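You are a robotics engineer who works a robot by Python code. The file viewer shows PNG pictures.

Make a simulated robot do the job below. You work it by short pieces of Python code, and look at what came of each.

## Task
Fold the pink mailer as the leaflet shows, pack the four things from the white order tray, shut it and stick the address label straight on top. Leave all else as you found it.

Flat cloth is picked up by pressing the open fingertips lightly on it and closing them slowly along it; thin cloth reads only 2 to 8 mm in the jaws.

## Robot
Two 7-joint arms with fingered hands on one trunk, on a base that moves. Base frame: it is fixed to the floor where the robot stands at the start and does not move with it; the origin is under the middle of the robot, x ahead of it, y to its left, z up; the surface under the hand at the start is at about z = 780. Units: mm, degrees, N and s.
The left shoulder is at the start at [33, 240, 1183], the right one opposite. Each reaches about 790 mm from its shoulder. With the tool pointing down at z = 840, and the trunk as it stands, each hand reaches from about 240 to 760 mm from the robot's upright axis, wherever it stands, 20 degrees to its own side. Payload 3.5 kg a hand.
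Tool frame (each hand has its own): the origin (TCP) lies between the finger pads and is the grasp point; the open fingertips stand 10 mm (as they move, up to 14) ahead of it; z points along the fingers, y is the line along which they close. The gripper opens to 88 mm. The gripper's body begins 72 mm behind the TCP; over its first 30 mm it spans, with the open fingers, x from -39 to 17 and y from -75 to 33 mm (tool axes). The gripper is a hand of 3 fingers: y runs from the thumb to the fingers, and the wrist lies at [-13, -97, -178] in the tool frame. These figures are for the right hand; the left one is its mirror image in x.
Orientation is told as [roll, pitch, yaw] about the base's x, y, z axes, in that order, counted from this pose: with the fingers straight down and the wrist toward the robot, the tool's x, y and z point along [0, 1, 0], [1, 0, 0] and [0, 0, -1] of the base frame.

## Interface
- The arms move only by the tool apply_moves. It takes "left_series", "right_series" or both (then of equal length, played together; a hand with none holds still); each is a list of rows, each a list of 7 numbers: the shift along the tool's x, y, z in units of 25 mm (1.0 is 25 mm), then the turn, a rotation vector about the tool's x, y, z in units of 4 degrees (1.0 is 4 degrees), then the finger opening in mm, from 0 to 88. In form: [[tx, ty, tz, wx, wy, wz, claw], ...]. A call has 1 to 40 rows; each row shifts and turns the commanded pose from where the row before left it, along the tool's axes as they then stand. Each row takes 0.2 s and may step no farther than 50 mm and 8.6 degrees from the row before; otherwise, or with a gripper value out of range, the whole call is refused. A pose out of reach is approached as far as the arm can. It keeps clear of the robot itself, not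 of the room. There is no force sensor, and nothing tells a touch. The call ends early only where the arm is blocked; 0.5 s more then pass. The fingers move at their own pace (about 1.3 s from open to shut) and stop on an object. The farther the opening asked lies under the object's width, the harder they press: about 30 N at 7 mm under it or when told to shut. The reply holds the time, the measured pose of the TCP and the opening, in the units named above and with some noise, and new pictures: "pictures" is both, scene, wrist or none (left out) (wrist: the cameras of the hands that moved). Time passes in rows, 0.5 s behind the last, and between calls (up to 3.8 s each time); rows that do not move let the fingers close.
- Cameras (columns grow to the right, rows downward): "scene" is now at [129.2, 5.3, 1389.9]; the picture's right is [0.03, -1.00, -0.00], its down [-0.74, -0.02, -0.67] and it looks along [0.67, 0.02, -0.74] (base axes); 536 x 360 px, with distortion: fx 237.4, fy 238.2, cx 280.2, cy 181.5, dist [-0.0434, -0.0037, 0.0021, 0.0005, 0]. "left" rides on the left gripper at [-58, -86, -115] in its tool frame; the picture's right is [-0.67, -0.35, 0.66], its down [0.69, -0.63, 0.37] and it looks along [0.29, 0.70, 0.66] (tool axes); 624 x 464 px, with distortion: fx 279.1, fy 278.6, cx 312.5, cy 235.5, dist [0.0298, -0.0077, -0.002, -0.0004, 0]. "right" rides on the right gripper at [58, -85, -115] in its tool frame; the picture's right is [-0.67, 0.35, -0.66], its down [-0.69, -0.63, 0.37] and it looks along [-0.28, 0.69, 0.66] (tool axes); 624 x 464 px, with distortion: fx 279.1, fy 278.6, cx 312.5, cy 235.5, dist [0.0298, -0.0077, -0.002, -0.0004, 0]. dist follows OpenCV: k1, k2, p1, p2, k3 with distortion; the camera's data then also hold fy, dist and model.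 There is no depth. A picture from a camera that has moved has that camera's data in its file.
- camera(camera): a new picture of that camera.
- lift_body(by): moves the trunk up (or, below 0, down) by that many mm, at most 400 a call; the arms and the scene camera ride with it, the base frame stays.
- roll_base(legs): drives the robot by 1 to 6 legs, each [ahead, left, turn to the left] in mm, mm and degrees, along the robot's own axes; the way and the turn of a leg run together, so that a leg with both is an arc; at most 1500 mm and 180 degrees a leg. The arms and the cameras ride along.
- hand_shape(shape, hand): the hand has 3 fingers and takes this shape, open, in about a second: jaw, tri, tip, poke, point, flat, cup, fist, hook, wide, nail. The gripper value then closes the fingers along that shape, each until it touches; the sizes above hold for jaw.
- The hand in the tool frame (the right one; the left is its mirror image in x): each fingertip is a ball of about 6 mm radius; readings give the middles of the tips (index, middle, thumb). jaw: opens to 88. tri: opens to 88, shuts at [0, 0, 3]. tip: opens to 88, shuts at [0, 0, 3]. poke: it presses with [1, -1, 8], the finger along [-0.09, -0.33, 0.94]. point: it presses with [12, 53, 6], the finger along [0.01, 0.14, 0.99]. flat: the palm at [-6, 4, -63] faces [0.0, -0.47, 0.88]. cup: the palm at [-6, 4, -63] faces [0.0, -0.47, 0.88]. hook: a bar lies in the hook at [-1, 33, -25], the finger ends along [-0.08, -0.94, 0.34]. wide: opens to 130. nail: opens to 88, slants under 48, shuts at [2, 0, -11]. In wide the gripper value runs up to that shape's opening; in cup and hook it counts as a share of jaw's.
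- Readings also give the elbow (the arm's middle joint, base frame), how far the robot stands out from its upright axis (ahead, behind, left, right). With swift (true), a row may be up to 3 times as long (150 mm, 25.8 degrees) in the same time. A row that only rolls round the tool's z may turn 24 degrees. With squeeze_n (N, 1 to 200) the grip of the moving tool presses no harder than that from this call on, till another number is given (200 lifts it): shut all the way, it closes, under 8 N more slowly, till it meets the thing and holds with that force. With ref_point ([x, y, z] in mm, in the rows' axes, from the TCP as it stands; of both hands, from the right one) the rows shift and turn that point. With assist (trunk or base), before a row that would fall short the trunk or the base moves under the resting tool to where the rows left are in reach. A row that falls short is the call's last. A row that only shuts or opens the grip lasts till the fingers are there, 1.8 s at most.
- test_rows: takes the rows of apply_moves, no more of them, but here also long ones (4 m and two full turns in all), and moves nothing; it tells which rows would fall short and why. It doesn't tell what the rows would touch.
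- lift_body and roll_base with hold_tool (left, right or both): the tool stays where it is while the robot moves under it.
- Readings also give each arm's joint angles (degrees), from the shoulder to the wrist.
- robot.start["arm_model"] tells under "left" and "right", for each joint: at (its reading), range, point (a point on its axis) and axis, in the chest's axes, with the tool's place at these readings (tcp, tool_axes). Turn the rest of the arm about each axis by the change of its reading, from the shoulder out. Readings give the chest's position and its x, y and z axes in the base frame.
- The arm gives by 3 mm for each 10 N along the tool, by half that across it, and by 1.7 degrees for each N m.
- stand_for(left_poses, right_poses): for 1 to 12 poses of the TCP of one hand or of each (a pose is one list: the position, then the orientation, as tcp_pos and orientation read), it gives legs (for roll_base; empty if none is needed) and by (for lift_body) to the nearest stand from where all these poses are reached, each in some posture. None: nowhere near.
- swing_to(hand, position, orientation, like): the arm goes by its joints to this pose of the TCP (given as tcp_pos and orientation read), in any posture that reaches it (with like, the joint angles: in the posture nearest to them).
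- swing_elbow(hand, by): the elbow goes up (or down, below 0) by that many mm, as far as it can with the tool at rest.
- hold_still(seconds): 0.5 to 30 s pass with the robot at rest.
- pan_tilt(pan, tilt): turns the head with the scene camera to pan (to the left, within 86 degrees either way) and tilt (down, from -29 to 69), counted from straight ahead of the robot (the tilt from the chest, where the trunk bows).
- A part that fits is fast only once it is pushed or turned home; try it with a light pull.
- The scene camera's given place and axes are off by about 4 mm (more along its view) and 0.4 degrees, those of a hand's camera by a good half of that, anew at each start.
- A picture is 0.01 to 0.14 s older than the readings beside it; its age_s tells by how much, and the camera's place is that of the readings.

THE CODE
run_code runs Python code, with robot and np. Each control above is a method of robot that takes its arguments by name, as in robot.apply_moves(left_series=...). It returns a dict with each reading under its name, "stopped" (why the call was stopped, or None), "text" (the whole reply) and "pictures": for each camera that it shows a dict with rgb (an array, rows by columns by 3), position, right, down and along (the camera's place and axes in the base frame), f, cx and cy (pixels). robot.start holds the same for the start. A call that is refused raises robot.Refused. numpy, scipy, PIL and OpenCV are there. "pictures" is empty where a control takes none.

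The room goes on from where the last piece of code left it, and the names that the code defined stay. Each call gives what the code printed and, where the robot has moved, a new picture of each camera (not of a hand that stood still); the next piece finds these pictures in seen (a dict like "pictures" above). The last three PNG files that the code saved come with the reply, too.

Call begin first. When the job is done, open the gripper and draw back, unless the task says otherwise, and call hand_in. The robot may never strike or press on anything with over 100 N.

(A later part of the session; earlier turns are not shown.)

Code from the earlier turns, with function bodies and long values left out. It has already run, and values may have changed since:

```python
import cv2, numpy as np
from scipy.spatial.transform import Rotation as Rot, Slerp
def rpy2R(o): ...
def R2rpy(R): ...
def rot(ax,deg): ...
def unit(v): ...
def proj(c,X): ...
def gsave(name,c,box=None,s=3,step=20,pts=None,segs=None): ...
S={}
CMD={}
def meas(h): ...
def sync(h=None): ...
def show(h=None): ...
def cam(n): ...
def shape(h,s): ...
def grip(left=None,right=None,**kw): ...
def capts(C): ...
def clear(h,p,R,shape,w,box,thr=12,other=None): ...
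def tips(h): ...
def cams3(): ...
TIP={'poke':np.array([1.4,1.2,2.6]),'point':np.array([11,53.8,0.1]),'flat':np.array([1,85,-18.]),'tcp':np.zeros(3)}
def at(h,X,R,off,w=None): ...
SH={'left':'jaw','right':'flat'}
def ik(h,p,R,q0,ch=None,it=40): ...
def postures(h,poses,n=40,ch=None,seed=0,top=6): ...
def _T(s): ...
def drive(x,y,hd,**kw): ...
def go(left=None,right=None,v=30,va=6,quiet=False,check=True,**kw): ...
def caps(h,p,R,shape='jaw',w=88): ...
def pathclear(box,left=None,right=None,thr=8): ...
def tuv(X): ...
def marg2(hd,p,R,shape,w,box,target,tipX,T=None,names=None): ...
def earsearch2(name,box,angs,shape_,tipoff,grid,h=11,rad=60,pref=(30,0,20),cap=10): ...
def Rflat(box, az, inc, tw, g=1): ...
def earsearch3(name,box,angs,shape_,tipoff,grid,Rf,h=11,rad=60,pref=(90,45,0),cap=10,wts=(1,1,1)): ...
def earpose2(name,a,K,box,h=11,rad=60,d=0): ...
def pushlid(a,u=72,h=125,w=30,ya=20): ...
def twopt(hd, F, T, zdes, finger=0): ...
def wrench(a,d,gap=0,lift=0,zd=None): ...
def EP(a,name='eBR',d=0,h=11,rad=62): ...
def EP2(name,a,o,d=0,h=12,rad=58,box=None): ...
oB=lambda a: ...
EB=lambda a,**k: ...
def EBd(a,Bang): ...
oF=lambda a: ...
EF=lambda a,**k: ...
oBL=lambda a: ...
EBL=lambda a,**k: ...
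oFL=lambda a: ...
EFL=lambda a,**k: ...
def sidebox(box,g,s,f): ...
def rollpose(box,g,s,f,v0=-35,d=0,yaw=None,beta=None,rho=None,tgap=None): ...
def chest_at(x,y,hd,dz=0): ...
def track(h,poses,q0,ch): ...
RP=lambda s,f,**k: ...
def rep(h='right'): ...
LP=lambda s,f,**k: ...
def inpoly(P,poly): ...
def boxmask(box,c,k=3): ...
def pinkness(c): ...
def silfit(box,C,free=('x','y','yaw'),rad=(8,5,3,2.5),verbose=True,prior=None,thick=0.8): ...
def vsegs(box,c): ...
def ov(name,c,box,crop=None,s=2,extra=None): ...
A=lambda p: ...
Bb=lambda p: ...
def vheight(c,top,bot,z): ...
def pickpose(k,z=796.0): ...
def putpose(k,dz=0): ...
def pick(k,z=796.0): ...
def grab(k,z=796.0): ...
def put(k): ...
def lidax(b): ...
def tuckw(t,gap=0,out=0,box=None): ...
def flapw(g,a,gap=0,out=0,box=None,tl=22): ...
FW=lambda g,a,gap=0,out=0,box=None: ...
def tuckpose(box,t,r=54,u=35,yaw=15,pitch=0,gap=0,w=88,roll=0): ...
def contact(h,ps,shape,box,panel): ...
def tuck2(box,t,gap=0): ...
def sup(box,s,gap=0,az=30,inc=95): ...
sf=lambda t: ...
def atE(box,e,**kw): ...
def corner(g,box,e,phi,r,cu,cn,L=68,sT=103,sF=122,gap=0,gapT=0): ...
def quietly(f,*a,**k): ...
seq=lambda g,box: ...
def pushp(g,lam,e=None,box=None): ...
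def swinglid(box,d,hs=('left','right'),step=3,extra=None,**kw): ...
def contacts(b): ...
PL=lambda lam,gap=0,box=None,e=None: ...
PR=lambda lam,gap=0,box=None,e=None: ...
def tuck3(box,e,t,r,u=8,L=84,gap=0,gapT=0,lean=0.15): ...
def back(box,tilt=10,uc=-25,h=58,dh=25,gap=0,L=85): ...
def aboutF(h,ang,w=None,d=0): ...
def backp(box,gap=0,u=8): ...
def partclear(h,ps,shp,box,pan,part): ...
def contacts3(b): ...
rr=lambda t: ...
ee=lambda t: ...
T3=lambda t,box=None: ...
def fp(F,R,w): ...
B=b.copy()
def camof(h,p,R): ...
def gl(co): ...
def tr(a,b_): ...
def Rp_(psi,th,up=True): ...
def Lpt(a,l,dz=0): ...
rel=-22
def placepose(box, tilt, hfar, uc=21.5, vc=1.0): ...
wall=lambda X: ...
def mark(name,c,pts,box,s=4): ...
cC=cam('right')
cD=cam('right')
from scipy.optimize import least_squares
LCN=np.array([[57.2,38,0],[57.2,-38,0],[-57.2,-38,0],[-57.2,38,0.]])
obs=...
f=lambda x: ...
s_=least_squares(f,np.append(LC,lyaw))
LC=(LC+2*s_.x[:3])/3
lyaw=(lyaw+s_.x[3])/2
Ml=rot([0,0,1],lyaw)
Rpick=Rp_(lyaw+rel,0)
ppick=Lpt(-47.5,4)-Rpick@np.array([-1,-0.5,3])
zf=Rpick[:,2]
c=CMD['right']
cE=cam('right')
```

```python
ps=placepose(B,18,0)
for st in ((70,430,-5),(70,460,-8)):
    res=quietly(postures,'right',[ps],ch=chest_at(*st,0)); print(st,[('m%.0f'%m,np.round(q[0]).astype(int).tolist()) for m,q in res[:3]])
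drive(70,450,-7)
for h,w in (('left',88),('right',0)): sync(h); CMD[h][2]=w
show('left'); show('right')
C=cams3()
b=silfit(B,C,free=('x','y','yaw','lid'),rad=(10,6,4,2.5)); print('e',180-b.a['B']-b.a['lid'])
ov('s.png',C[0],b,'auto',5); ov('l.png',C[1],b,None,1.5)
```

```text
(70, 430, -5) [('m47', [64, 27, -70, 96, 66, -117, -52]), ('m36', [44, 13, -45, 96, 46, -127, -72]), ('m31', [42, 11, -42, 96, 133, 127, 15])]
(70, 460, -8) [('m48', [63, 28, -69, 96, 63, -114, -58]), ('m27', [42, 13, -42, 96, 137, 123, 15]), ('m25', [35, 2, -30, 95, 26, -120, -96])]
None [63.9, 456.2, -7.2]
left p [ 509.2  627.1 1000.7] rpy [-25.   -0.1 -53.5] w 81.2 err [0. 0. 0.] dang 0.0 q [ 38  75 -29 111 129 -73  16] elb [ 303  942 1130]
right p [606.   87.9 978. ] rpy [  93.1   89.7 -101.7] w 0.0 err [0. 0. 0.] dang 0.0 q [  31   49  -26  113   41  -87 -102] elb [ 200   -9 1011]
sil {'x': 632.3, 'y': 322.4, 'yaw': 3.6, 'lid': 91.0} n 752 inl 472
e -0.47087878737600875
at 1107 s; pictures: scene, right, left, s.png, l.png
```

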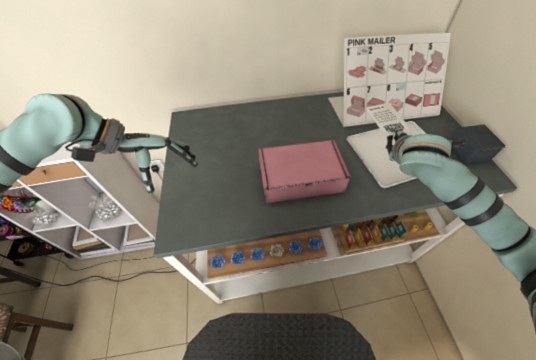

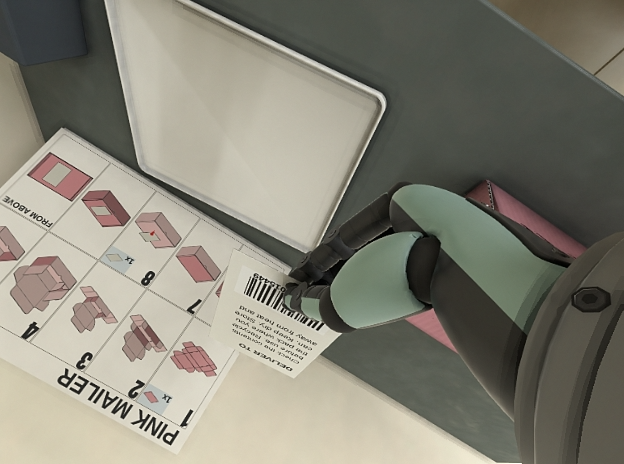

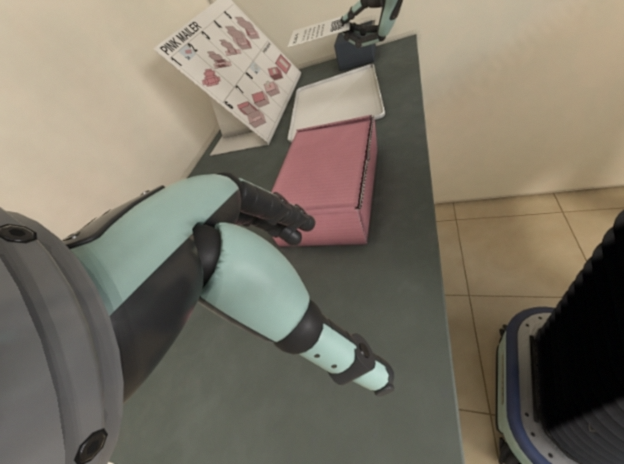

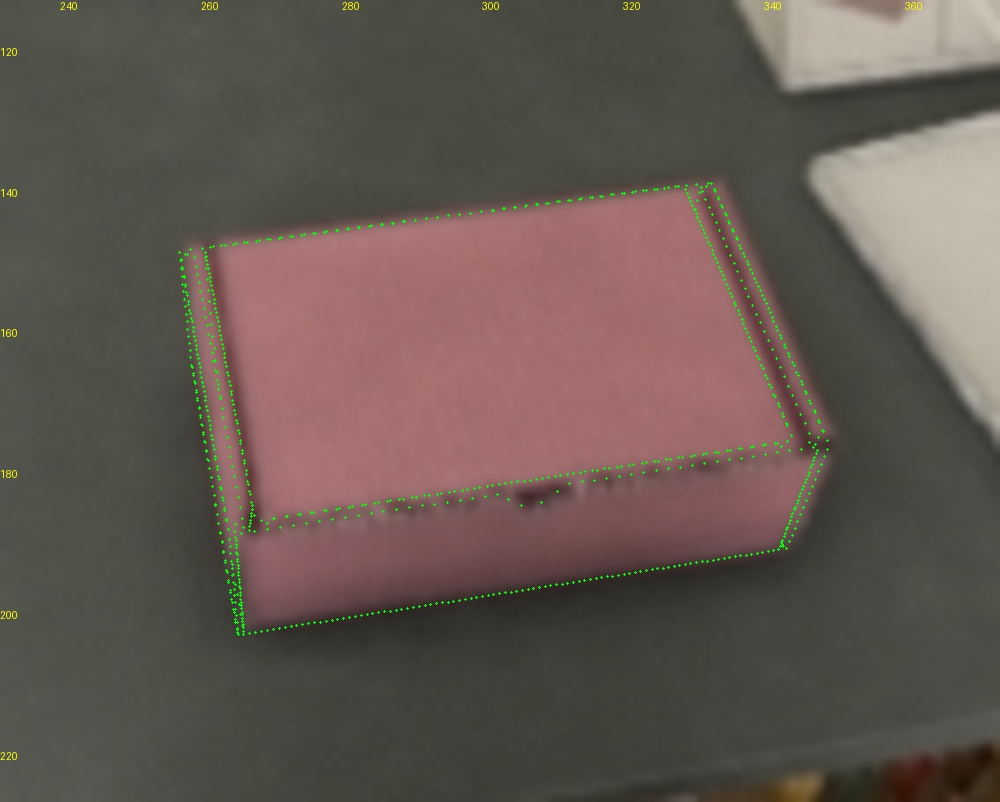

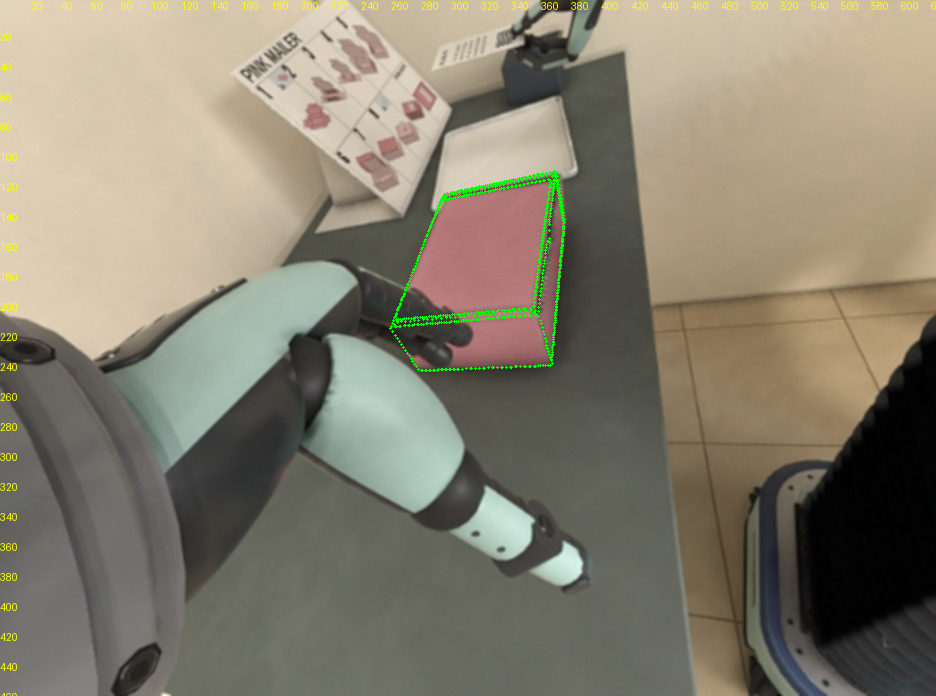

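```python
B=b.copy(); B.yaw=3.1; B.y=321
tgt=[B.P(21.5+du,1+dv,76) for du,dv in ((-38,57),(38,57),(38,-57),(-38,-57))]
for p,o in (([660,450,950],[-25,0,-60]),([700,440,930],[-25,0,-65]),([720,430,920],[-20,0,-70]),([700,420,930],[-15,5,-60])):
    R=rpy2R(o); c=camof('left',np.array(p,float),R); q,e=ik('left',np.array(p,float),R,np.array([50,40,-25,70,125,-80,10.]))
    print(p,o,np.round(c['position']),[np.round(np.ravel(proj(c,X))).tolist() for X in tgt],np.round(q),round(e,1))
ps=placepose(B,18,30)
Rp=[(ps[0]+np.array([0,-100,40]),ps[1],0),ps]
pathclear(B,right=Rp,thr=20)
go(right=Rp,v=15,va=3)
```

```text
[660, 450, 950] [-25, 0, -60] [ 615.  524. 1077.] [[335.0, 235.0], [337.0, 187.0], [438.0, 168.0], [454.0, 219.0]] [ 67.  28. -36.  53. 116. -87.   4.] 0.1
[700, 440, 930] [-25, 0, -65] [ 661.  518. 1057.] [[360.0, 226.0], [353.0, 176.0], [464.0, 148.0], [496.0, 198.0]] [ 75.  20. -35.  30. 118. -90. -12.] 17.7
[720, 430, 920] [-20, 0, -70] [ 678.  507. 1046.] [[377.0, 217.0], [360.0, 165.0], [476.0, 119.0], [522.0, 167.0]] [ 81.  14. -38.  24. 118. -86. -27.] 143.2
[700, 420, 930] [-15, 5, -60] [ 641.  474. 1061.] [[374.0, 222.0], [367.0, 159.0], [501.0, 116.0], [535.0, 186.0]] [ 80.  16. -39.  26. 106. -83.  -9.] 0.1
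clear: {}
right p [587.3 300.9 920.5] rpy [  22.3   72.  -176.5] w 0.0 err [-1.4 -0.4 -0.1] dang 0.1 q [  46   15  -42  100   52 -132  -72] elb [294 153 972]
at 1113 s; pictures: scene, right
```

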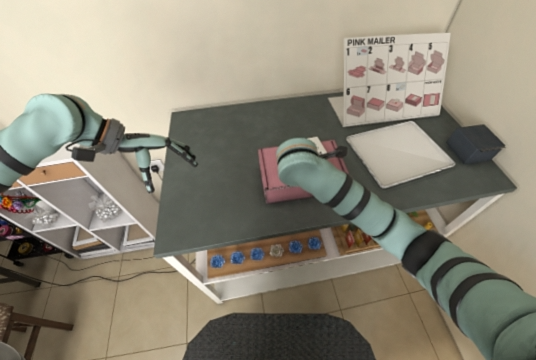

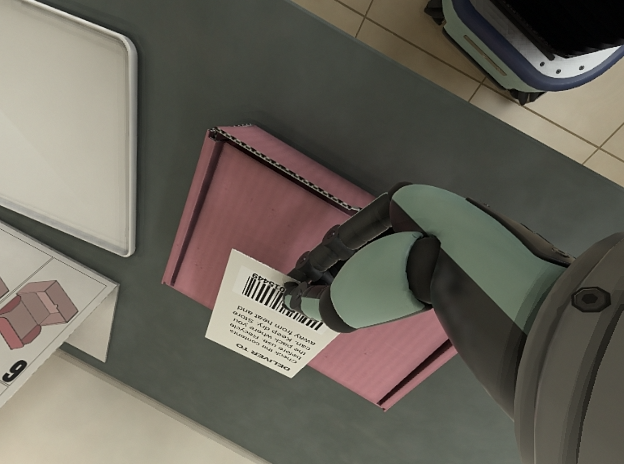

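```python
Lp=[(np.array([660,455,950.]),rpy2R([-22,0,-60]),88)]
pathclear(B,left=Lp,thr=30)
go(left=Lp,v=25,va=5)
C=cams3()
gsave('l.png',C[1],(300,120,500,280),5); gsave('r.png',C[2],(190,230,360,400),6)
```

```text
clear: {}
left p [661.4 451.7 950.5] rpy [-22.    0.3 -60.2] w 81.2 err [ 1.4 -3.3  0.5] dang 0.4 q [ 69  32 -44  58 118 -81   3] elb [ 437  730 1100]
at 1117 s; pictures: scene, left, l.png, r.png
```

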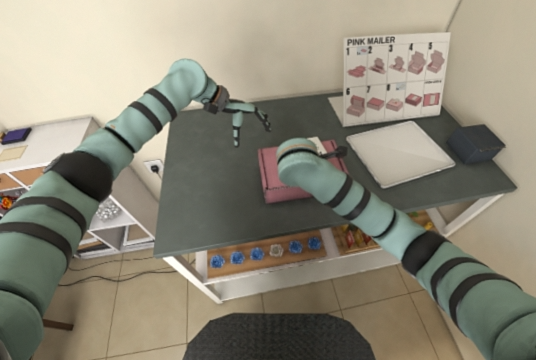

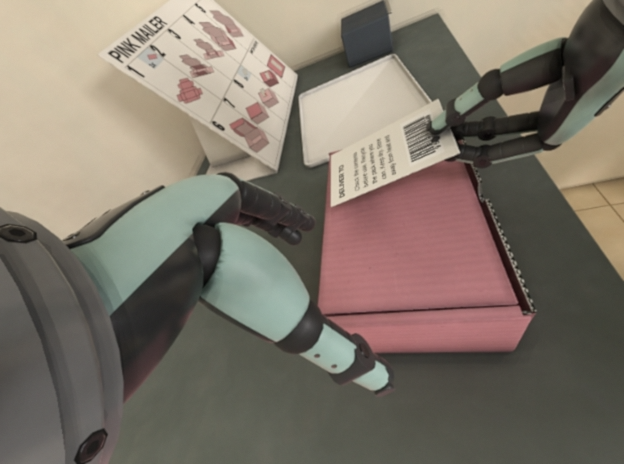

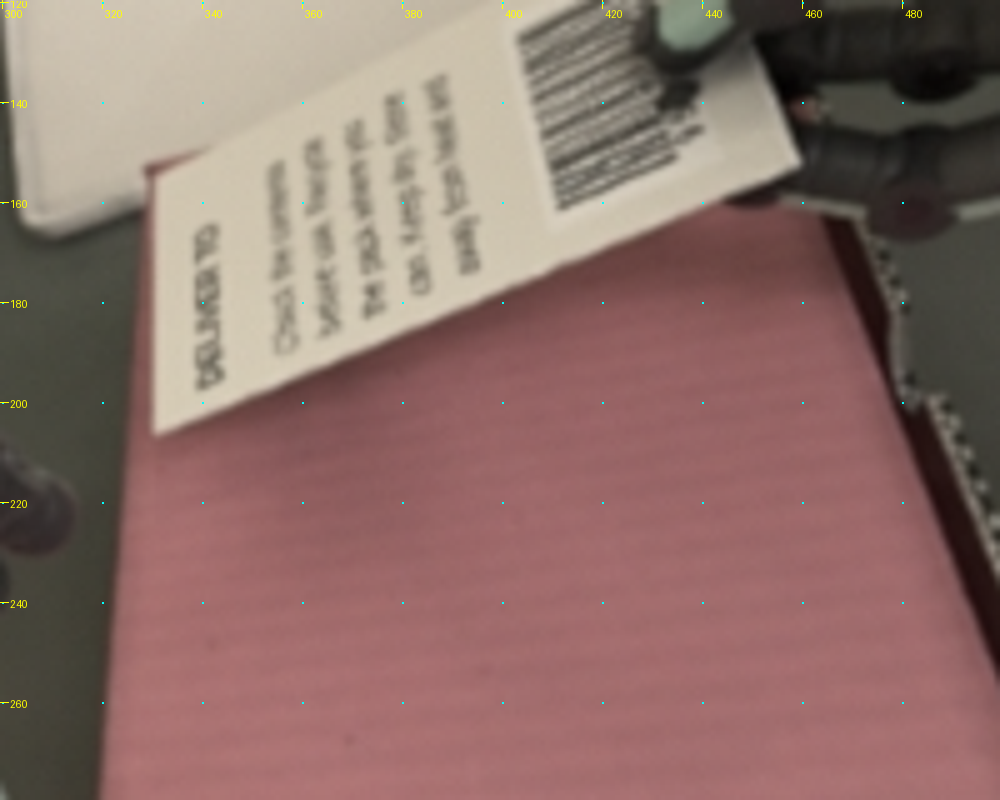

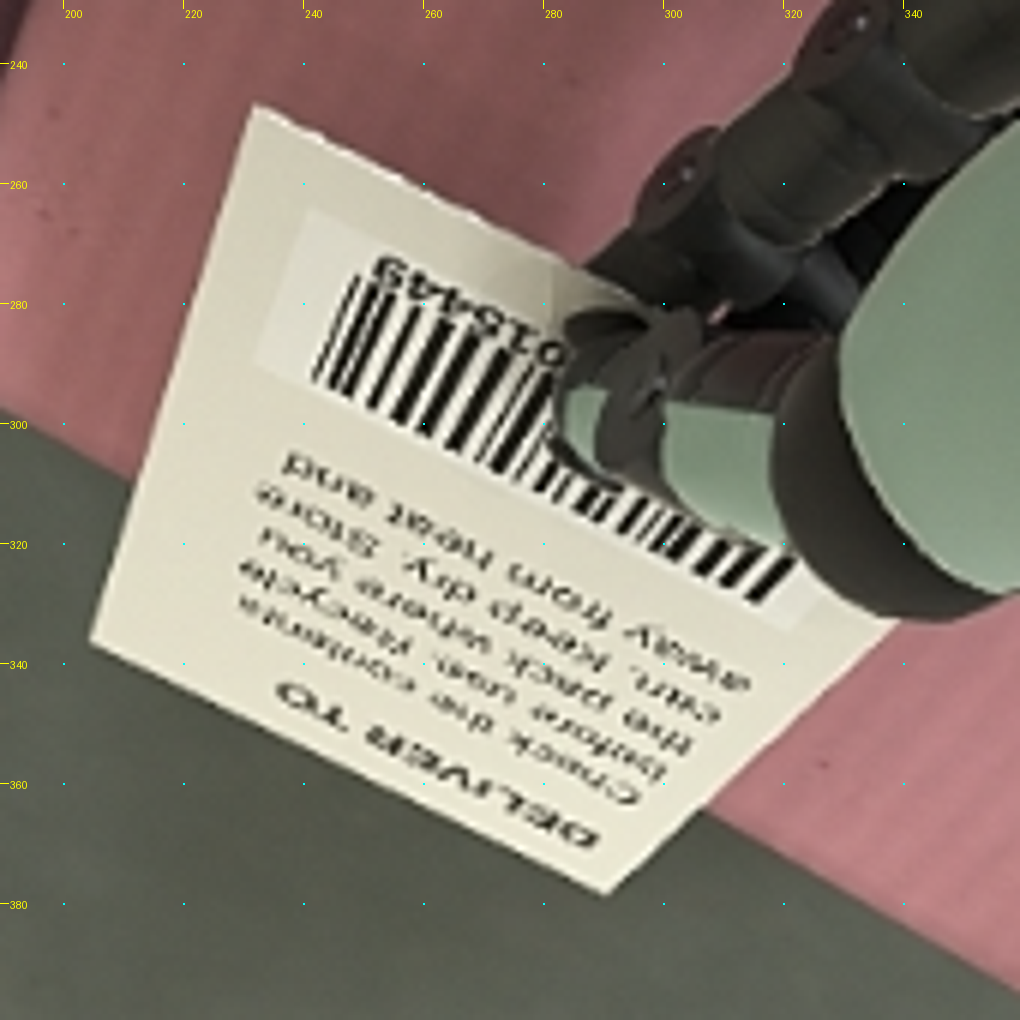

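```python
def labfit(obs,c0,M0):
    f=lambda x:np.concatenate([np.ravel(proj(c,x[:3]+M0@Rot.from_rotvec(np.radians(x[3:])).as_matrix()@LCN[i]))-uv for c,i,uv in obs])
    s_=least_squares(f,np.append(c0,[0,0,0])); print('res',np.round(s_.fun,1))
    return s_.x[:3],M0@Rot.from_rotvec(np.radians(s_.x[3:])).as_matrix()
def labrep(c,M,box):
    print('corners BL,BR,FR,FL',[np.round(box.inv(c+M@k),1).tolist() for k in LCN],'yaw,tilt,roll',np.round(Rot.from_matrix(rot([0,0,1],-box.yaw)@M).as_euler('ZYX',degrees=True),1))
obs=[(C[1],0,(330.3,206.8)),(C[1],1,(330.5,154.5)),(C[1],3,(460,152.7)),(C[1],2,(438,99.5)),(C[2],2,(231.7,246.6)),(C[2],1,(204.2,336.5)),(C[2],0,(290.3,378.7))]
b=silfit(B,C[1:],free=('x','y','yaw'),rad=(6,4,2.5)); bl=silfit(B,[C[1]],free=('x','y','yaw'),rad=(6,4,2.5)); br=silfit(B,[C[2]],free=('x','y','yaw'),rad=(6,4,2.5))
lc,lM=labfit(obs,B.P(21,0,125),rot([0,0,1],3)@rot([0,1,0],15)); labrep(lc,lM,b)
c1,M1=labfit(obs[:4],lc,lM); labrep(c1,M1,bl)
c2,M2_=labfit(obs[4:],lc,lM); labrep(c2,M2_,br)
ov('l.png',C[1],b,(290,100,560,370),4); ov('r.png',C[2],b,(140,100,480,430),3)
```

```text
sil {'x': 633.8, 'y': 318.2, 'yaw': 2.8} n 374 inl 324
sil {'x': 634.1, 'y': 319.7, 'yaw': 2.8} n 182 inl 175
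sil {'x': 633.5, 'y': 318.1, 'yaw': 2.8} n 220 inl 208
res [ 0.1 -0.4 -0.   0.5 -0.3  0.1 -0.  -0.5  0.2 -0.2  0.   0.2  0.  -0.1]
corners BL,BR,FR,FL [[-18.4, 56.6, 110.8], [57.4, 58.9, 114.7], [59.4, -52.3, 141.4], [-16.5, -54.6, 137.5]] yaw,tilt,roll [ 1.  13.5 -3. ]
res [ 0.1 -0.5 -0.2  0.5  0.   0.2  0.  -0.3]
corners BL,BR,FR,FL [[-17.1, 56.2, 111.1], [58.8, 58.6, 114.9], [61.0, -52.8, 141.1], [-14.9, -55.2, 137.2]] yaw,tilt,roll [ 1.1 13.2 -3. ]
res [ 0. -0.  0. -0.  0.  0.]
corners BL,BR,FR,FL [[-18.5, 56.6, 111.0], [57.4, 58.7, 114.8], [59.1, -52.4, 142.0], [-16.7, -54.5, 138.3]] yaw,tilt,roll [ 0.9 13.8 -2.9]
at 1117 s; pictures: l.png, r.png
```

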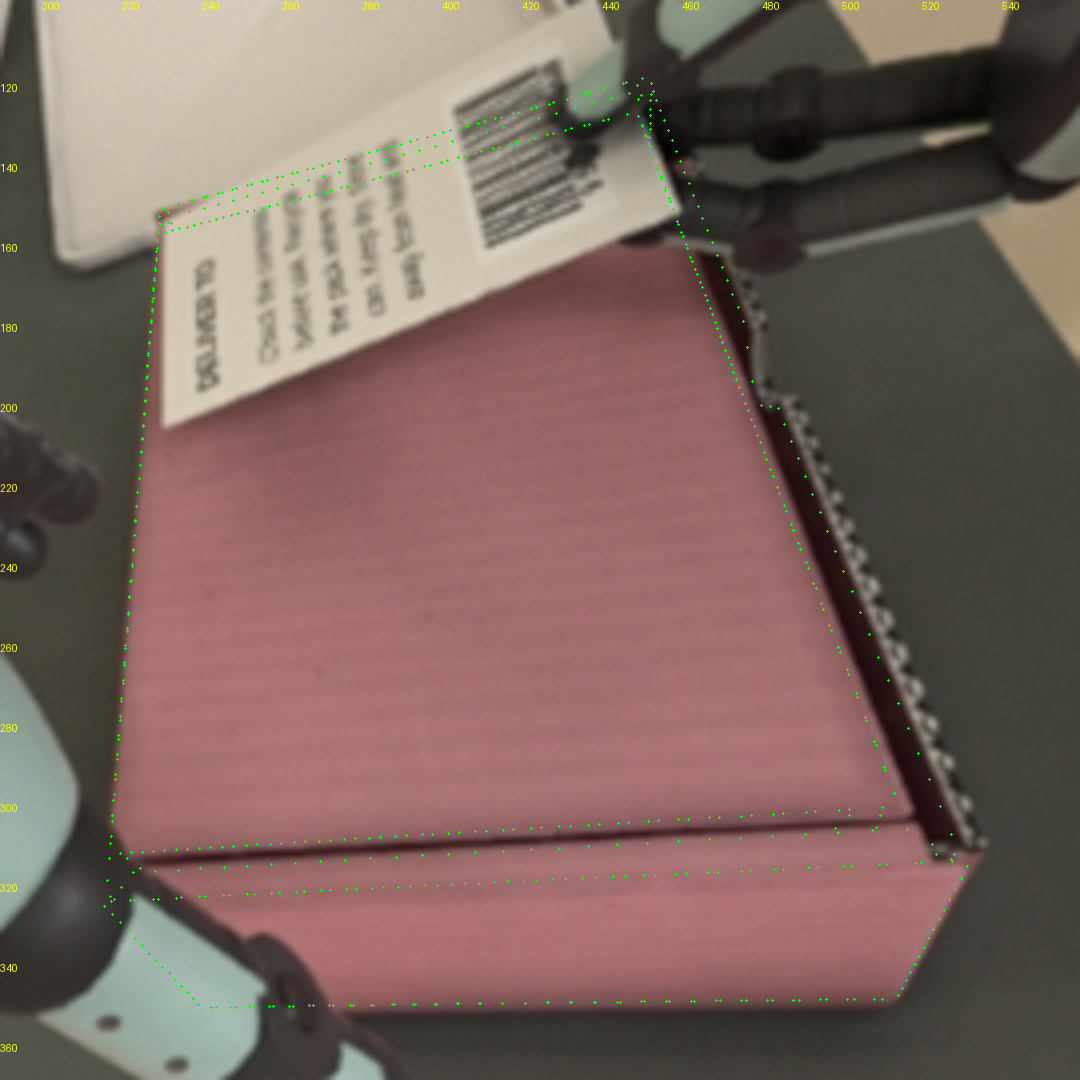

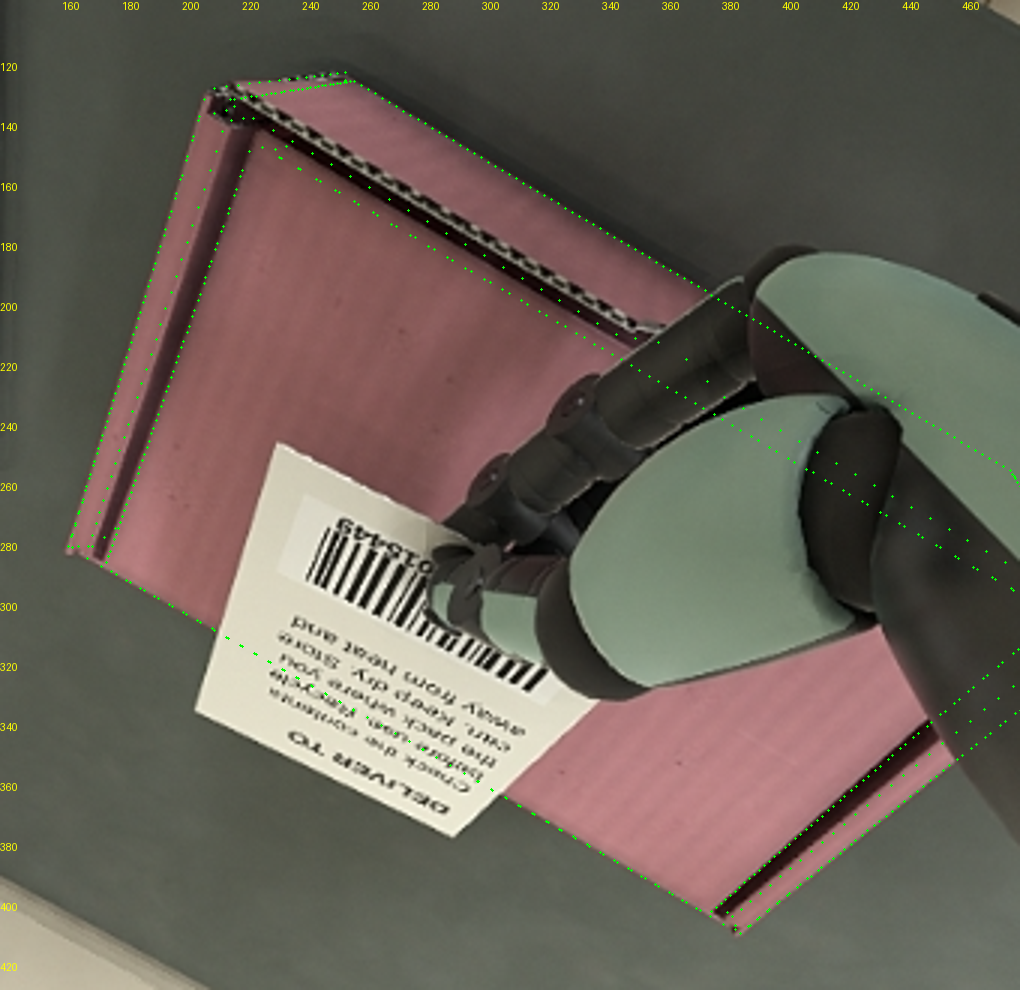

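```python
B=b.copy(); B.y=318.6
pm_,Rm_=meas('right')[:2]; Lt=(Rm_.T@(lc-pm_),Rm_.T@lM)   # label in the tool frame
def place2(box,tilt,hfar,uc=21.5,vc=1.0,w=0):
    Mt=rot([0,0,1],box.yaw)@rot([0,1,0],tilt); c=box.P(uc,vc+57.2,76.2+hfar)-Mt@np.array([57.2,0,0])
    R=Mt@Lt[1].T; return (c-R@Lt[0],R,w)
for tilt in (11,13,15):
    ps=place2(B,tilt,0); print(tilt,np.round(B.inv(ps[0])),clear('right',ps[0],ps[1],'jaw',0,B,thr=25),clear('right',ps[0],ps[1],'jaw',10,B,thr=25))
sync('right'); CMD['right'][2]=0
go(right=[place2(B,14.5,14)],v=6,va=2,quiet=True)
sync('right'); CMD['right'][2]=0
go(right=[place2(B,14.5,4)],v=4,va=2)
def labnow():
    p,R=meas('right')[:2]; return p+R@Lt[0],R@Lt[1]
labrep(*labnow(),B)
C=cams3(); c_,M_=labnow()
mark('l.png',C[1],[c_+M_@k for k in LCN],(310,110,490,250),6); mark('r.png',C[2],[c_+M_@k for k in LCN],(180,230,360,400),6)
```

```text
11 [ 17. -47.  97.] {'F': ('index', 0.6), 'lid': ('mid', 1.0), 'tuck': ('mid', 1.0)} {'F': ('index', -3.2), 'lid': ('mid', -2.8), 'tuck': ('mid', -2.8)}
13 [ 17. -46. 101.] {'F': ('index', 5.3), 'lid': ('mid', 5.5), 'tuck': ('mid', 5.5)} {'F': ('index', 1.3), 'lid': ('mid', 1.6), 'tuck': ('mid', 1.6)}
15 [ 17. -46. 105.] {'F': ('index', 9.9), 'lid': ('mid', 10.0), 'tuck': ('mid', 10.0)} {'F': ('index', 6.0), 'lid': ('mid', 6.1), 'tuck': ('mid', 6.1)}
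right p [589.9 299.3 887.4] rpy [ 13.1  70.4 173.1] w 0.0 err [ 1.   0.3 -2.1] dang 0.4 q [  45   16  -44   97   50 -125  -73] elb [288 151 969]
corners BL,BR,FR,FL [[-17.2, 59.0, 77.5], [58.8, 59.2, 77.4], [59.2, -51.4, 106.7], [-16.8, -51.6, 106.8]] yaw,tilt,roll [ 0.2 14.8  0.1]
at 1121 s; pictures: scene, right, l.png, r.png
```

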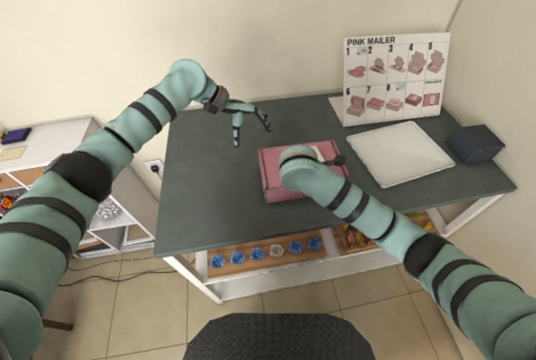

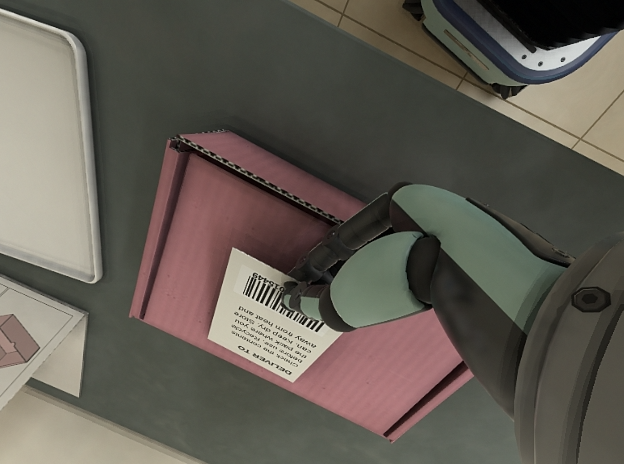

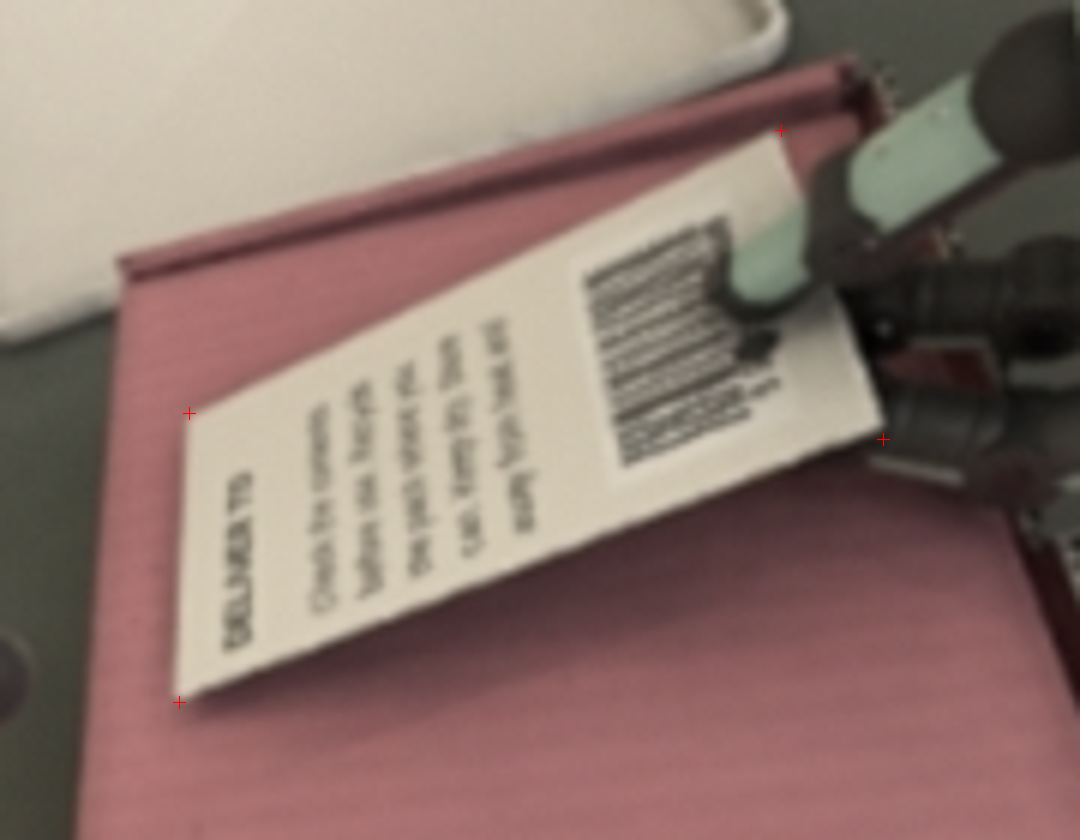

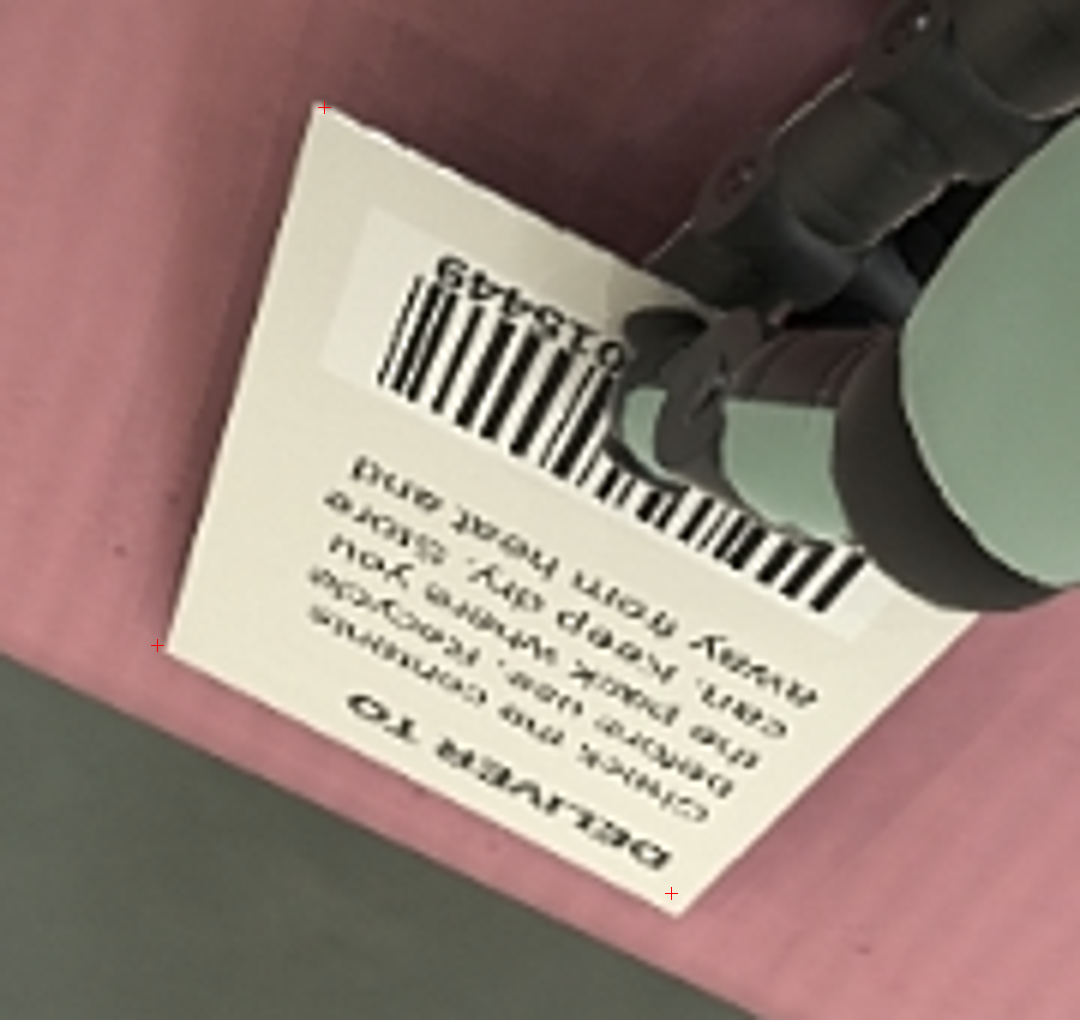

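```python
obs=[(C[1],0,(339.0,226.2)),(C[1],1,(340.8,178.8)),(C[1],2,(439,131.3)),(C[1],3,(457,180.7)),(C[2],2,(232.2,246.3)),(C[2],1,(207,338.2)),(C[2],0,(292.8,382.2))]
b=silfit(B,C[1:],free=('x','y','yaw'),rad=(6,4,2.5))
lc,lM=labfit(obs,c_,M_); labrep(lc,lM,b)
c1,M1=labfit(obs[:4],lc,lM); labrep(c1,M1,b)
pm_,Rm_=meas('right')[:2]
for az,inc in ((70,55),(60,55),(75,65),(50,60)):
    Rf=Rflat(B,az,inc,0,-1); X=lc+lM@np.array([48,0,6.5]); p=at('left',X,Rf,'flat',0)[0]
    q,e=ik('left',p,Rf,np.array([60,30,-40,60,100,-60,5.]))
    print(az,inc,np.round(R2rpy(Rf)),clear('left',p,Rf,'flat',0,B,thr=25,other=('right',pm_,Rm_,'jaw',0)),np.round(q),round(e,1),[np.round(B.inv(p+Rf@(np.array(t)*[-1,1,1]))) for t in (TIP['flat'],TIP['flatI'])])
```

```text
sil {'x': 634.8, 'y': 319.3, 'yaw': 2.6} n 470 inl 374
res [-0.1 -0.2 -0.3  0.4  0.1  0.2  0.3 -0.4  0.2  0.2  0.1  0.3 -0.4 -0.4]
corners BL,BR,FR,FL [[-18.0, 57.5, 80.1], [58.0, 59.0, 77.6], [61.0, -51.8, 105.9], [-14.9, -53.2, 108.5]] yaw,tilt,roll [ 1.6 14.3  2. ]
res [ 0.1 -0.1 -0.1  0.1  0.1 -0.1 -0.1  0. ]
corners BL,BR,FR,FL [[-17.3, 57.7, 79.1], [58.7, 58.9, 77.3], [61.1, -51.8, 106.2], [-14.9, -53.0, 108.0]] yaw,tilt,roll [ 1.2 14.6  1.4]
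70 55 [ -0.  -1. -67.] {'B': ('mid', 20.6), 'lid': ('mid', 4.9), 'hand': ('thumb', 'mid', 28.3)} [ 63.  21. -51.  62.  85. -61.  -4.] 0.0 [array([20., 52., 87.]), array([19., 31., 92.])]
60 55 [  0.  -1. -57.] {'B': ('mid', 20.4), 'lid': ('mid', 4.9), 'hand': ('cam', 'wrist', 12.9)} [ 63.  23. -56.  70.  74. -59.  18.] 0.1 [array([20., 52., 87.]), array([23., 32., 92.])]
75 65 [  0. -11. -72.] {'B': ('mid', 20.8), 'lid': ('mid', 5.0), 'hand': ('thumb', 'mid', 32.3)} [ 58.  19. -44.  57.  92. -55. -26.] 0.0 [array([20., 52., 87.]), array([17., 31., 91.])]
50 60 [  0.  -6. -47.] {'B': ('mid', 20.2), 'lid': ('mid', 4.9), 'hand': ('cam', 'wrist', -6.6)} [ 60.  23. -59.  77.  56. -56.  39.] 0.0 [array([20., 52., 87.]), array([26., 32., 92.])]
at 1121 s; pictures: none, as the robot has not moved
```

```python
B=b.copy(); B.yaw=2.7
c=CMD['right']; far=lc+lM@np.array([57.2,0,0]); Qc=rot([0,0,1],-1.2)@rot(lM[:,0],-1.0)
go(right=[(far+Qc@(c[0]-far)+B.M@np.array([0.8,0,-0.5]),Qc@c[1],0)],v=3,va=1,quiet=True)
lc=far+Qc@(lc-far)+B.M@np.array([0.8,0,-0.5]); lM=Qc@lM
pm_,Rm_=meas('right')[:2]
for tw in (-20,20):
    Rf=Rflat(B,78,58,tw,-1); X=lc+lM@np.array([49,0,6.3]); p=at('left',X,Rf,'flat',0)[0]
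    q,e=ik('left',p,Rf,np.array([60,30,-40,60,100,-60,5.]))
    Xs,rs,Ns=capts(caps('left',p,Rf,'flat',0)); loc=(Xs-lc)@lM; m=(abs(loc[:,0])<60)&(abs(loc[:,1])<42)
    print(tw,np.round(R2rpy(Rf)),clear('left',p,Rf,'flat',0,B,thr=25,other=('right',pm_,Rm_,'jaw',0)),np.round(q),round(e,1),{k:round((loc[:,2]-rs)[m&np.array([n==k for n in Ns])].min(),1) for k in set(np.array(Ns)[m])})
```

```text
-20 [ 17.  -2. -87.] {'B': ('mid', 20.3), 'lid': ('index', 3.0), 'hand': ('thumb', 'mid', 42.7)} [ 62.  19. -47.  55.  87. -57. -39.] 0.0 {np.str_('mid'): np.float64(-1.1), np.str_('index'): np.float64(-6.6)}
20 [-17.  -2. -64.] {'B': ('mid', 20.6), 'lid': ('mid', 4.3), 'hand': ('thumb', 'mid', 36.5)} [ 64.  17. -45.  49. 103. -67. -10.] 0.1 {np.str_('thumb'): np.float64(18.1), np.str_('mid'): np.float64(-0.5), np.str_('index'): np.float64(4.3)}
at 1124 s; pictures: scene, right
```

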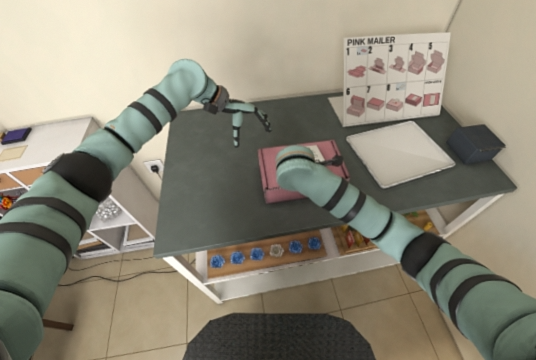

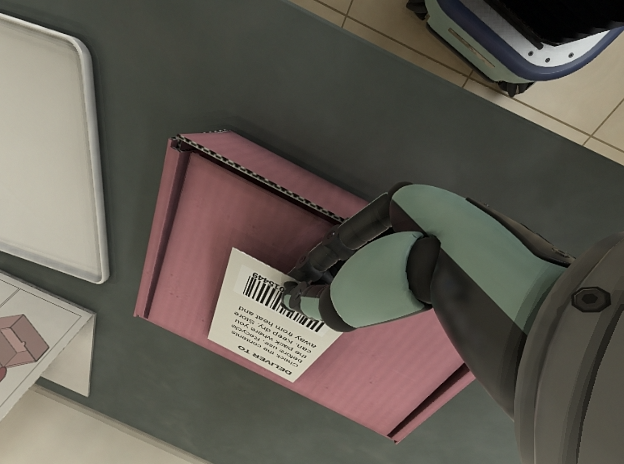

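```python
from scipy.ndimage import map_coordinates
def labedge(Cs,c0,M0,flat=None,rads=(5,3,2)):
    c0=np.array(c0,float)
    for rad in rads:
        D=[]
        for c in Cs:
            im=c['rgb'].astype(float); G=im[...,1]; Rd=im[...,0]
            for i in range(4):
                for t in np.linspace(.08,.92,16):
                    k=LCN[i]+(LCN[(i+1)%4]-LCN[i])*t; u0=np.ravel(proj(c,c0+M0@k)); u1=np.ravel(proj(c,c0+M0@(k+unit(LCN[(i+1)%4]-LCN[i])))); uc=np.ravel(proj(c,c0+M0@(k*0.9)))
                    n=unit(np.array([-(u1-u0)[1],(u1-u0)[0]])); n=n if n@(u0-uc)>0 else -n
                    s=np.arange(-rad-2,rad+2.01,.25); pts=u0+s[:,None]*n
                    g=map_coordinates(G,pts[:,::-1].T,order=1); r=map_coordinates(Rd,pts[:,::-1].T,order=1)
                    gi,go_=g[:3].mean(),g[-3:].mean()
                    if gi<130 or r[:3].mean()-gi>28 or gi-go_<45 or r[-3:].mean()/max(go_,1)<1.25: continue
                    mid=(gi+go_)/2; j=np.where((g[:-1]>=mid)&(g[1:]<mid))[0]
                    if len(j)!=1: continue
                    j=j[0]; D.append((c,k,n,u0+n*(s[j]+.25*(g[j]-mid)/(g[j]-g[j+1]))))
        def pose(x):
            if flat is None: return c0+x[:3],M0@Rot.from_rotvec(np.radians(x[3:6])).as_matrix()
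            return c0+[x[0],x[1],0],rot([0,0,1],x[2])@M0
        def f(x):
            cc,MM=pose(x); return np.array([n@(np.ravel(proj(c,cc+MM@k))-uv) for c,k,n,uv in D])
        s_=least_squares(f,np.zeros(6 if flat is None else 3),loss='soft_l1',f_scale=0.5); c0,M0=pose(s_.x)
    print('n',len(D),'rms %.2f'%np.sqrt((s_.fun**2).mean())); return c0,M0
C=cams3()
bl=silfit(B,[C[1]],free=('x','y','yaw'),rad=(6,4,2.5)); br=silfit(B,[C[2]],free=('x','y','yaw'),rad=(6,4,2.5))
labrep(*labedge([C[1]],lc,lM),bl); labrep(*labedge([C[2]],lc,lM),br)
lc,lM=labedge(C[1:],lc,lM); labrep(lc,lM,B)
```

```text
sil {'x': 635.2, 'y': 319.9, 'yaw': 2.9} n 243 inl 216
sil {'x': 633.5, 'y': 318.3, 'yaw': 2.7} n 257 inl 248
n 54 rms 0.12
corners BL,BR,FR,FL [[-16.2, 59.2, 80.1], [59.8, 58.7, 79.1], [59.4, -51.9, 108.2], [-16.6, -51.4, 109.2]] yaw,tilt,roll [-0.2 14.7  0.8]
n 51 rms 0.09
corners BL,BR,FR,FL [[-17.2, 59.0, 81.3], [58.8, 58.5, 79.6], [58.8, -52.2, 108.3], [-17.2, -51.8, 110.0]] yaw,tilt,roll [ 0.  14.5  1.3]
n 105 rms 0.43
corners BL,BR,FR,FL [[-16.4, 59.2, 80.1], [59.6, 59.1, 78.7], [60.0, -51.7, 106.9], [-16.0, -51.6, 108.3]] yaw,tilt,roll [ 0.2 14.3  1.1]
at 1126 s; pictures: none, as the robot has not moved
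```

```python
shape('left','flat'); SH['left']='flat'; sync('left'); CMD['left'][2]=0
Rf=Rflat(B,78,58,20,-1)
def pin(gap,a=49,l=0): return at('left',lc+lM@np.array([a,l,6.5])+np.array([0,0,gap]),Rf,'flat',0)
Lp=[(pin(45)[0]+np.array([0,25,0]),Rf,0),pin(10)]
pathclear(B,left=Lp,thr=12)
go(left=Lp,v=14,va=4)
print([np.round(lM.T@(t-lc),1) for t in tips('left')])
C=cams3(); gsave('r.png',C[2],(180,230,380,440),5)
```

```text
clear: {}
left p [637.2 372.3 862.7] rpy [-17.2  -2.5 -63.6] w 80.4 err [-0.  -1.   0.4] dang 0.4 q [ 65  19 -47  52 104 -67  -7] elb [ 422  671 1056]
[array([25.3,  1.5, 20.1]), array([45. ,  1.8, 12.5]), array([-9.5, 25.1, 35.5])]
at 1132 s; pictures: scene, left, r.png
```

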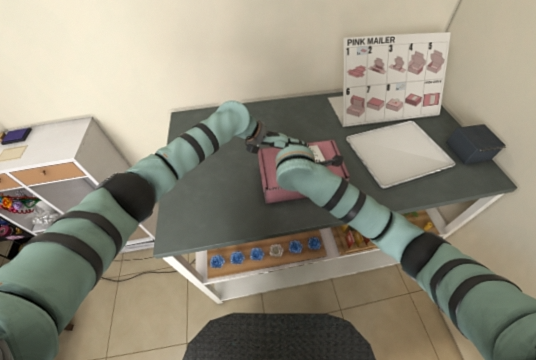

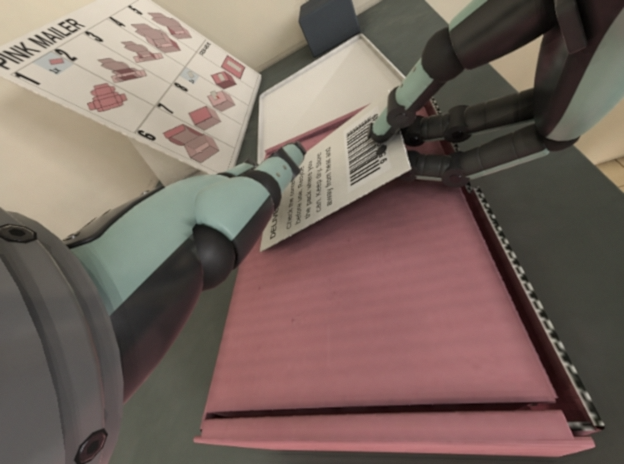

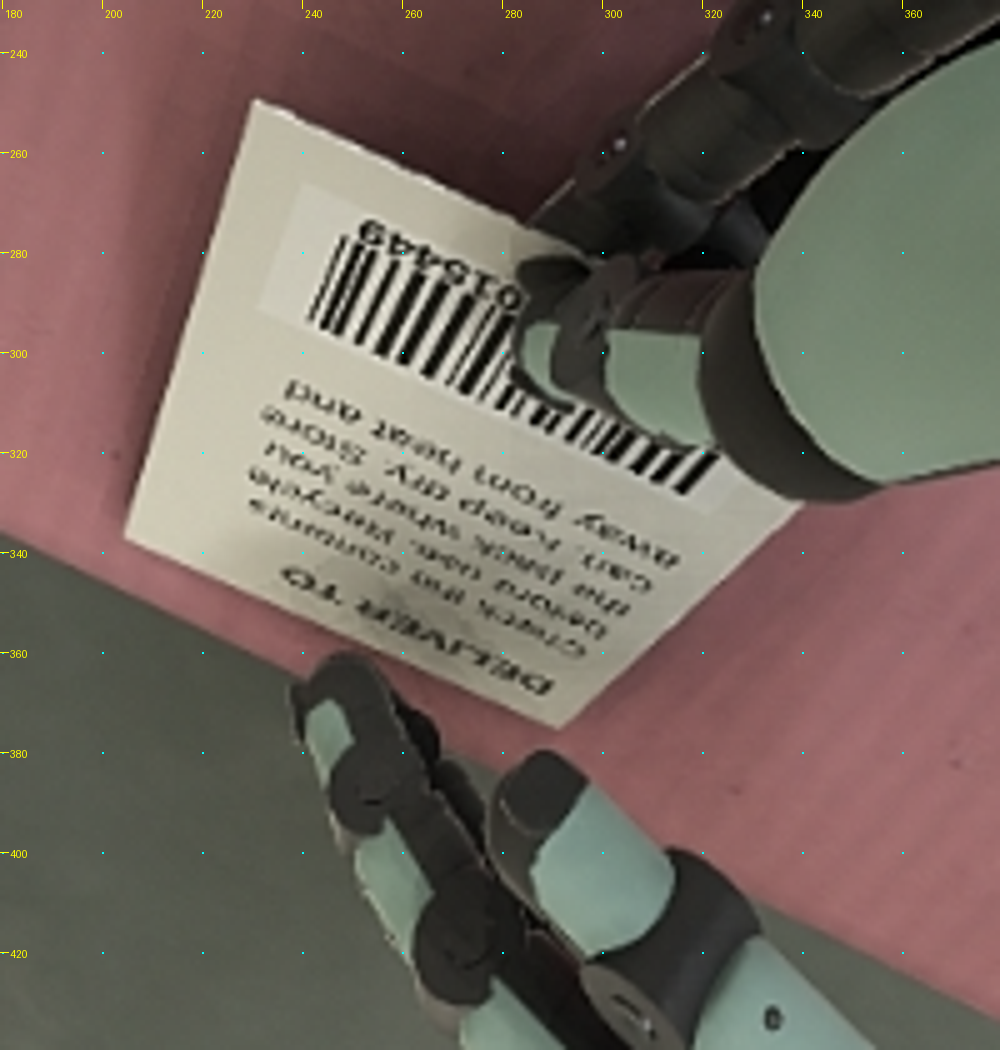

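```python
br=silfit(B,[C[2]],free=('x','y','yaw'),rad=(6,4,2.5)); bl=silfit(B,[C[1]],free=('x','y','yaw'),rad=(6,4,2.5))
c2,M2_=labedge([C[2]],lc,lM,rads=(8,5,3,2)); labrep(c2,M2_,br)
c3,M3=labedge(C[1:],c2,M2_,rads=(5,3,2)); labrep(c3,M3,B)
show('right'); print(S['right_fingertips'])
```

```text
sil {'x': 633.4, 'y': 318.3, 'yaw': 2.8} n 240 inl 221
sil {'x': 633.5, 'y': 320.1, 'yaw': 2.9} n 197 inl 149
n 47 rms 0.10
corners BL,BR,FR,FL [[-14.3, 58.9, 76.4], [61.6, 57.9, 80.3], [58.7, -52.2, 111.0], [-17.2, -51.3, 107.1]] yaw,tilt,roll [-1.5 15.6 -3. ]
n 76 rms 0.53
corners BL,BR,FR,FL [[-14.0, 58.5, 75.1], [61.9, 58.3, 79.3], [59.9, -52.1, 109.3], [-15.9, -51.9, 105.0]] yaw,tilt,roll [-1.  15.2 -3.3]
right p [589.9 299.2 888.6] rpy [ 16.   70.7 174.6] w 0.0 err [ 1.  -1.2 -0.3] dang 0.2 q [  45   15  -44   96   49 -126  -72] elb [288 156 965]
[[5.7, 2.2, 3.8], [-9.5, 5.0, 2.7], [0.4, -5.2, 1.6]]
at 1132 s; pictures: none, as the robot has not moved
```

```python
t=B.inv(tips('left')[1]); print(t)
want=np.array([22.5,51.0,84.3]); c=CMD['left']; d=B.M@(want-t)
go(left=[(c[0]+d*[1,1,0],c[1],0),(c[0]+d,c[1],0)],v=2.5)
print(B.inv(tips('left')[1]),S['left_fingertips'])
C=cams3(); gsave('r.png',C[2],(180,230,380,440),5)
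c3,M3=labedge(C[1:],c3,M3,rads=(6,4,2)); labrep(c3,M3,B)
```

```text
[20.  50.4 94.6]
left p [637.3 368.1 852.3] rpy [-17.   -2.2 -63.6] w 0.0 err [-0.6 -2.8  0.3] dang 0.2 q [ 65  18 -47  50 104 -66  -8] elb [ 420  664 1051]
[26.1 51.2 84.7] [[-10.7, 81.1, -20.5], [8.8, 87.5, -13.9], [-34.8, 47.4, -39.1]]
n 55 rms 0.49
corners BL,BR,FR,FL [[-13.6, 57.9, 75.0], [62.3, 56.8, 77.9], [59.6, -53.1, 109.3], [-16.3, -52.1, 106.4]] yaw,tilt,roll [-1.4 15.9 -2.2]
at 1133 s; pictures: scene, left, r.png
```

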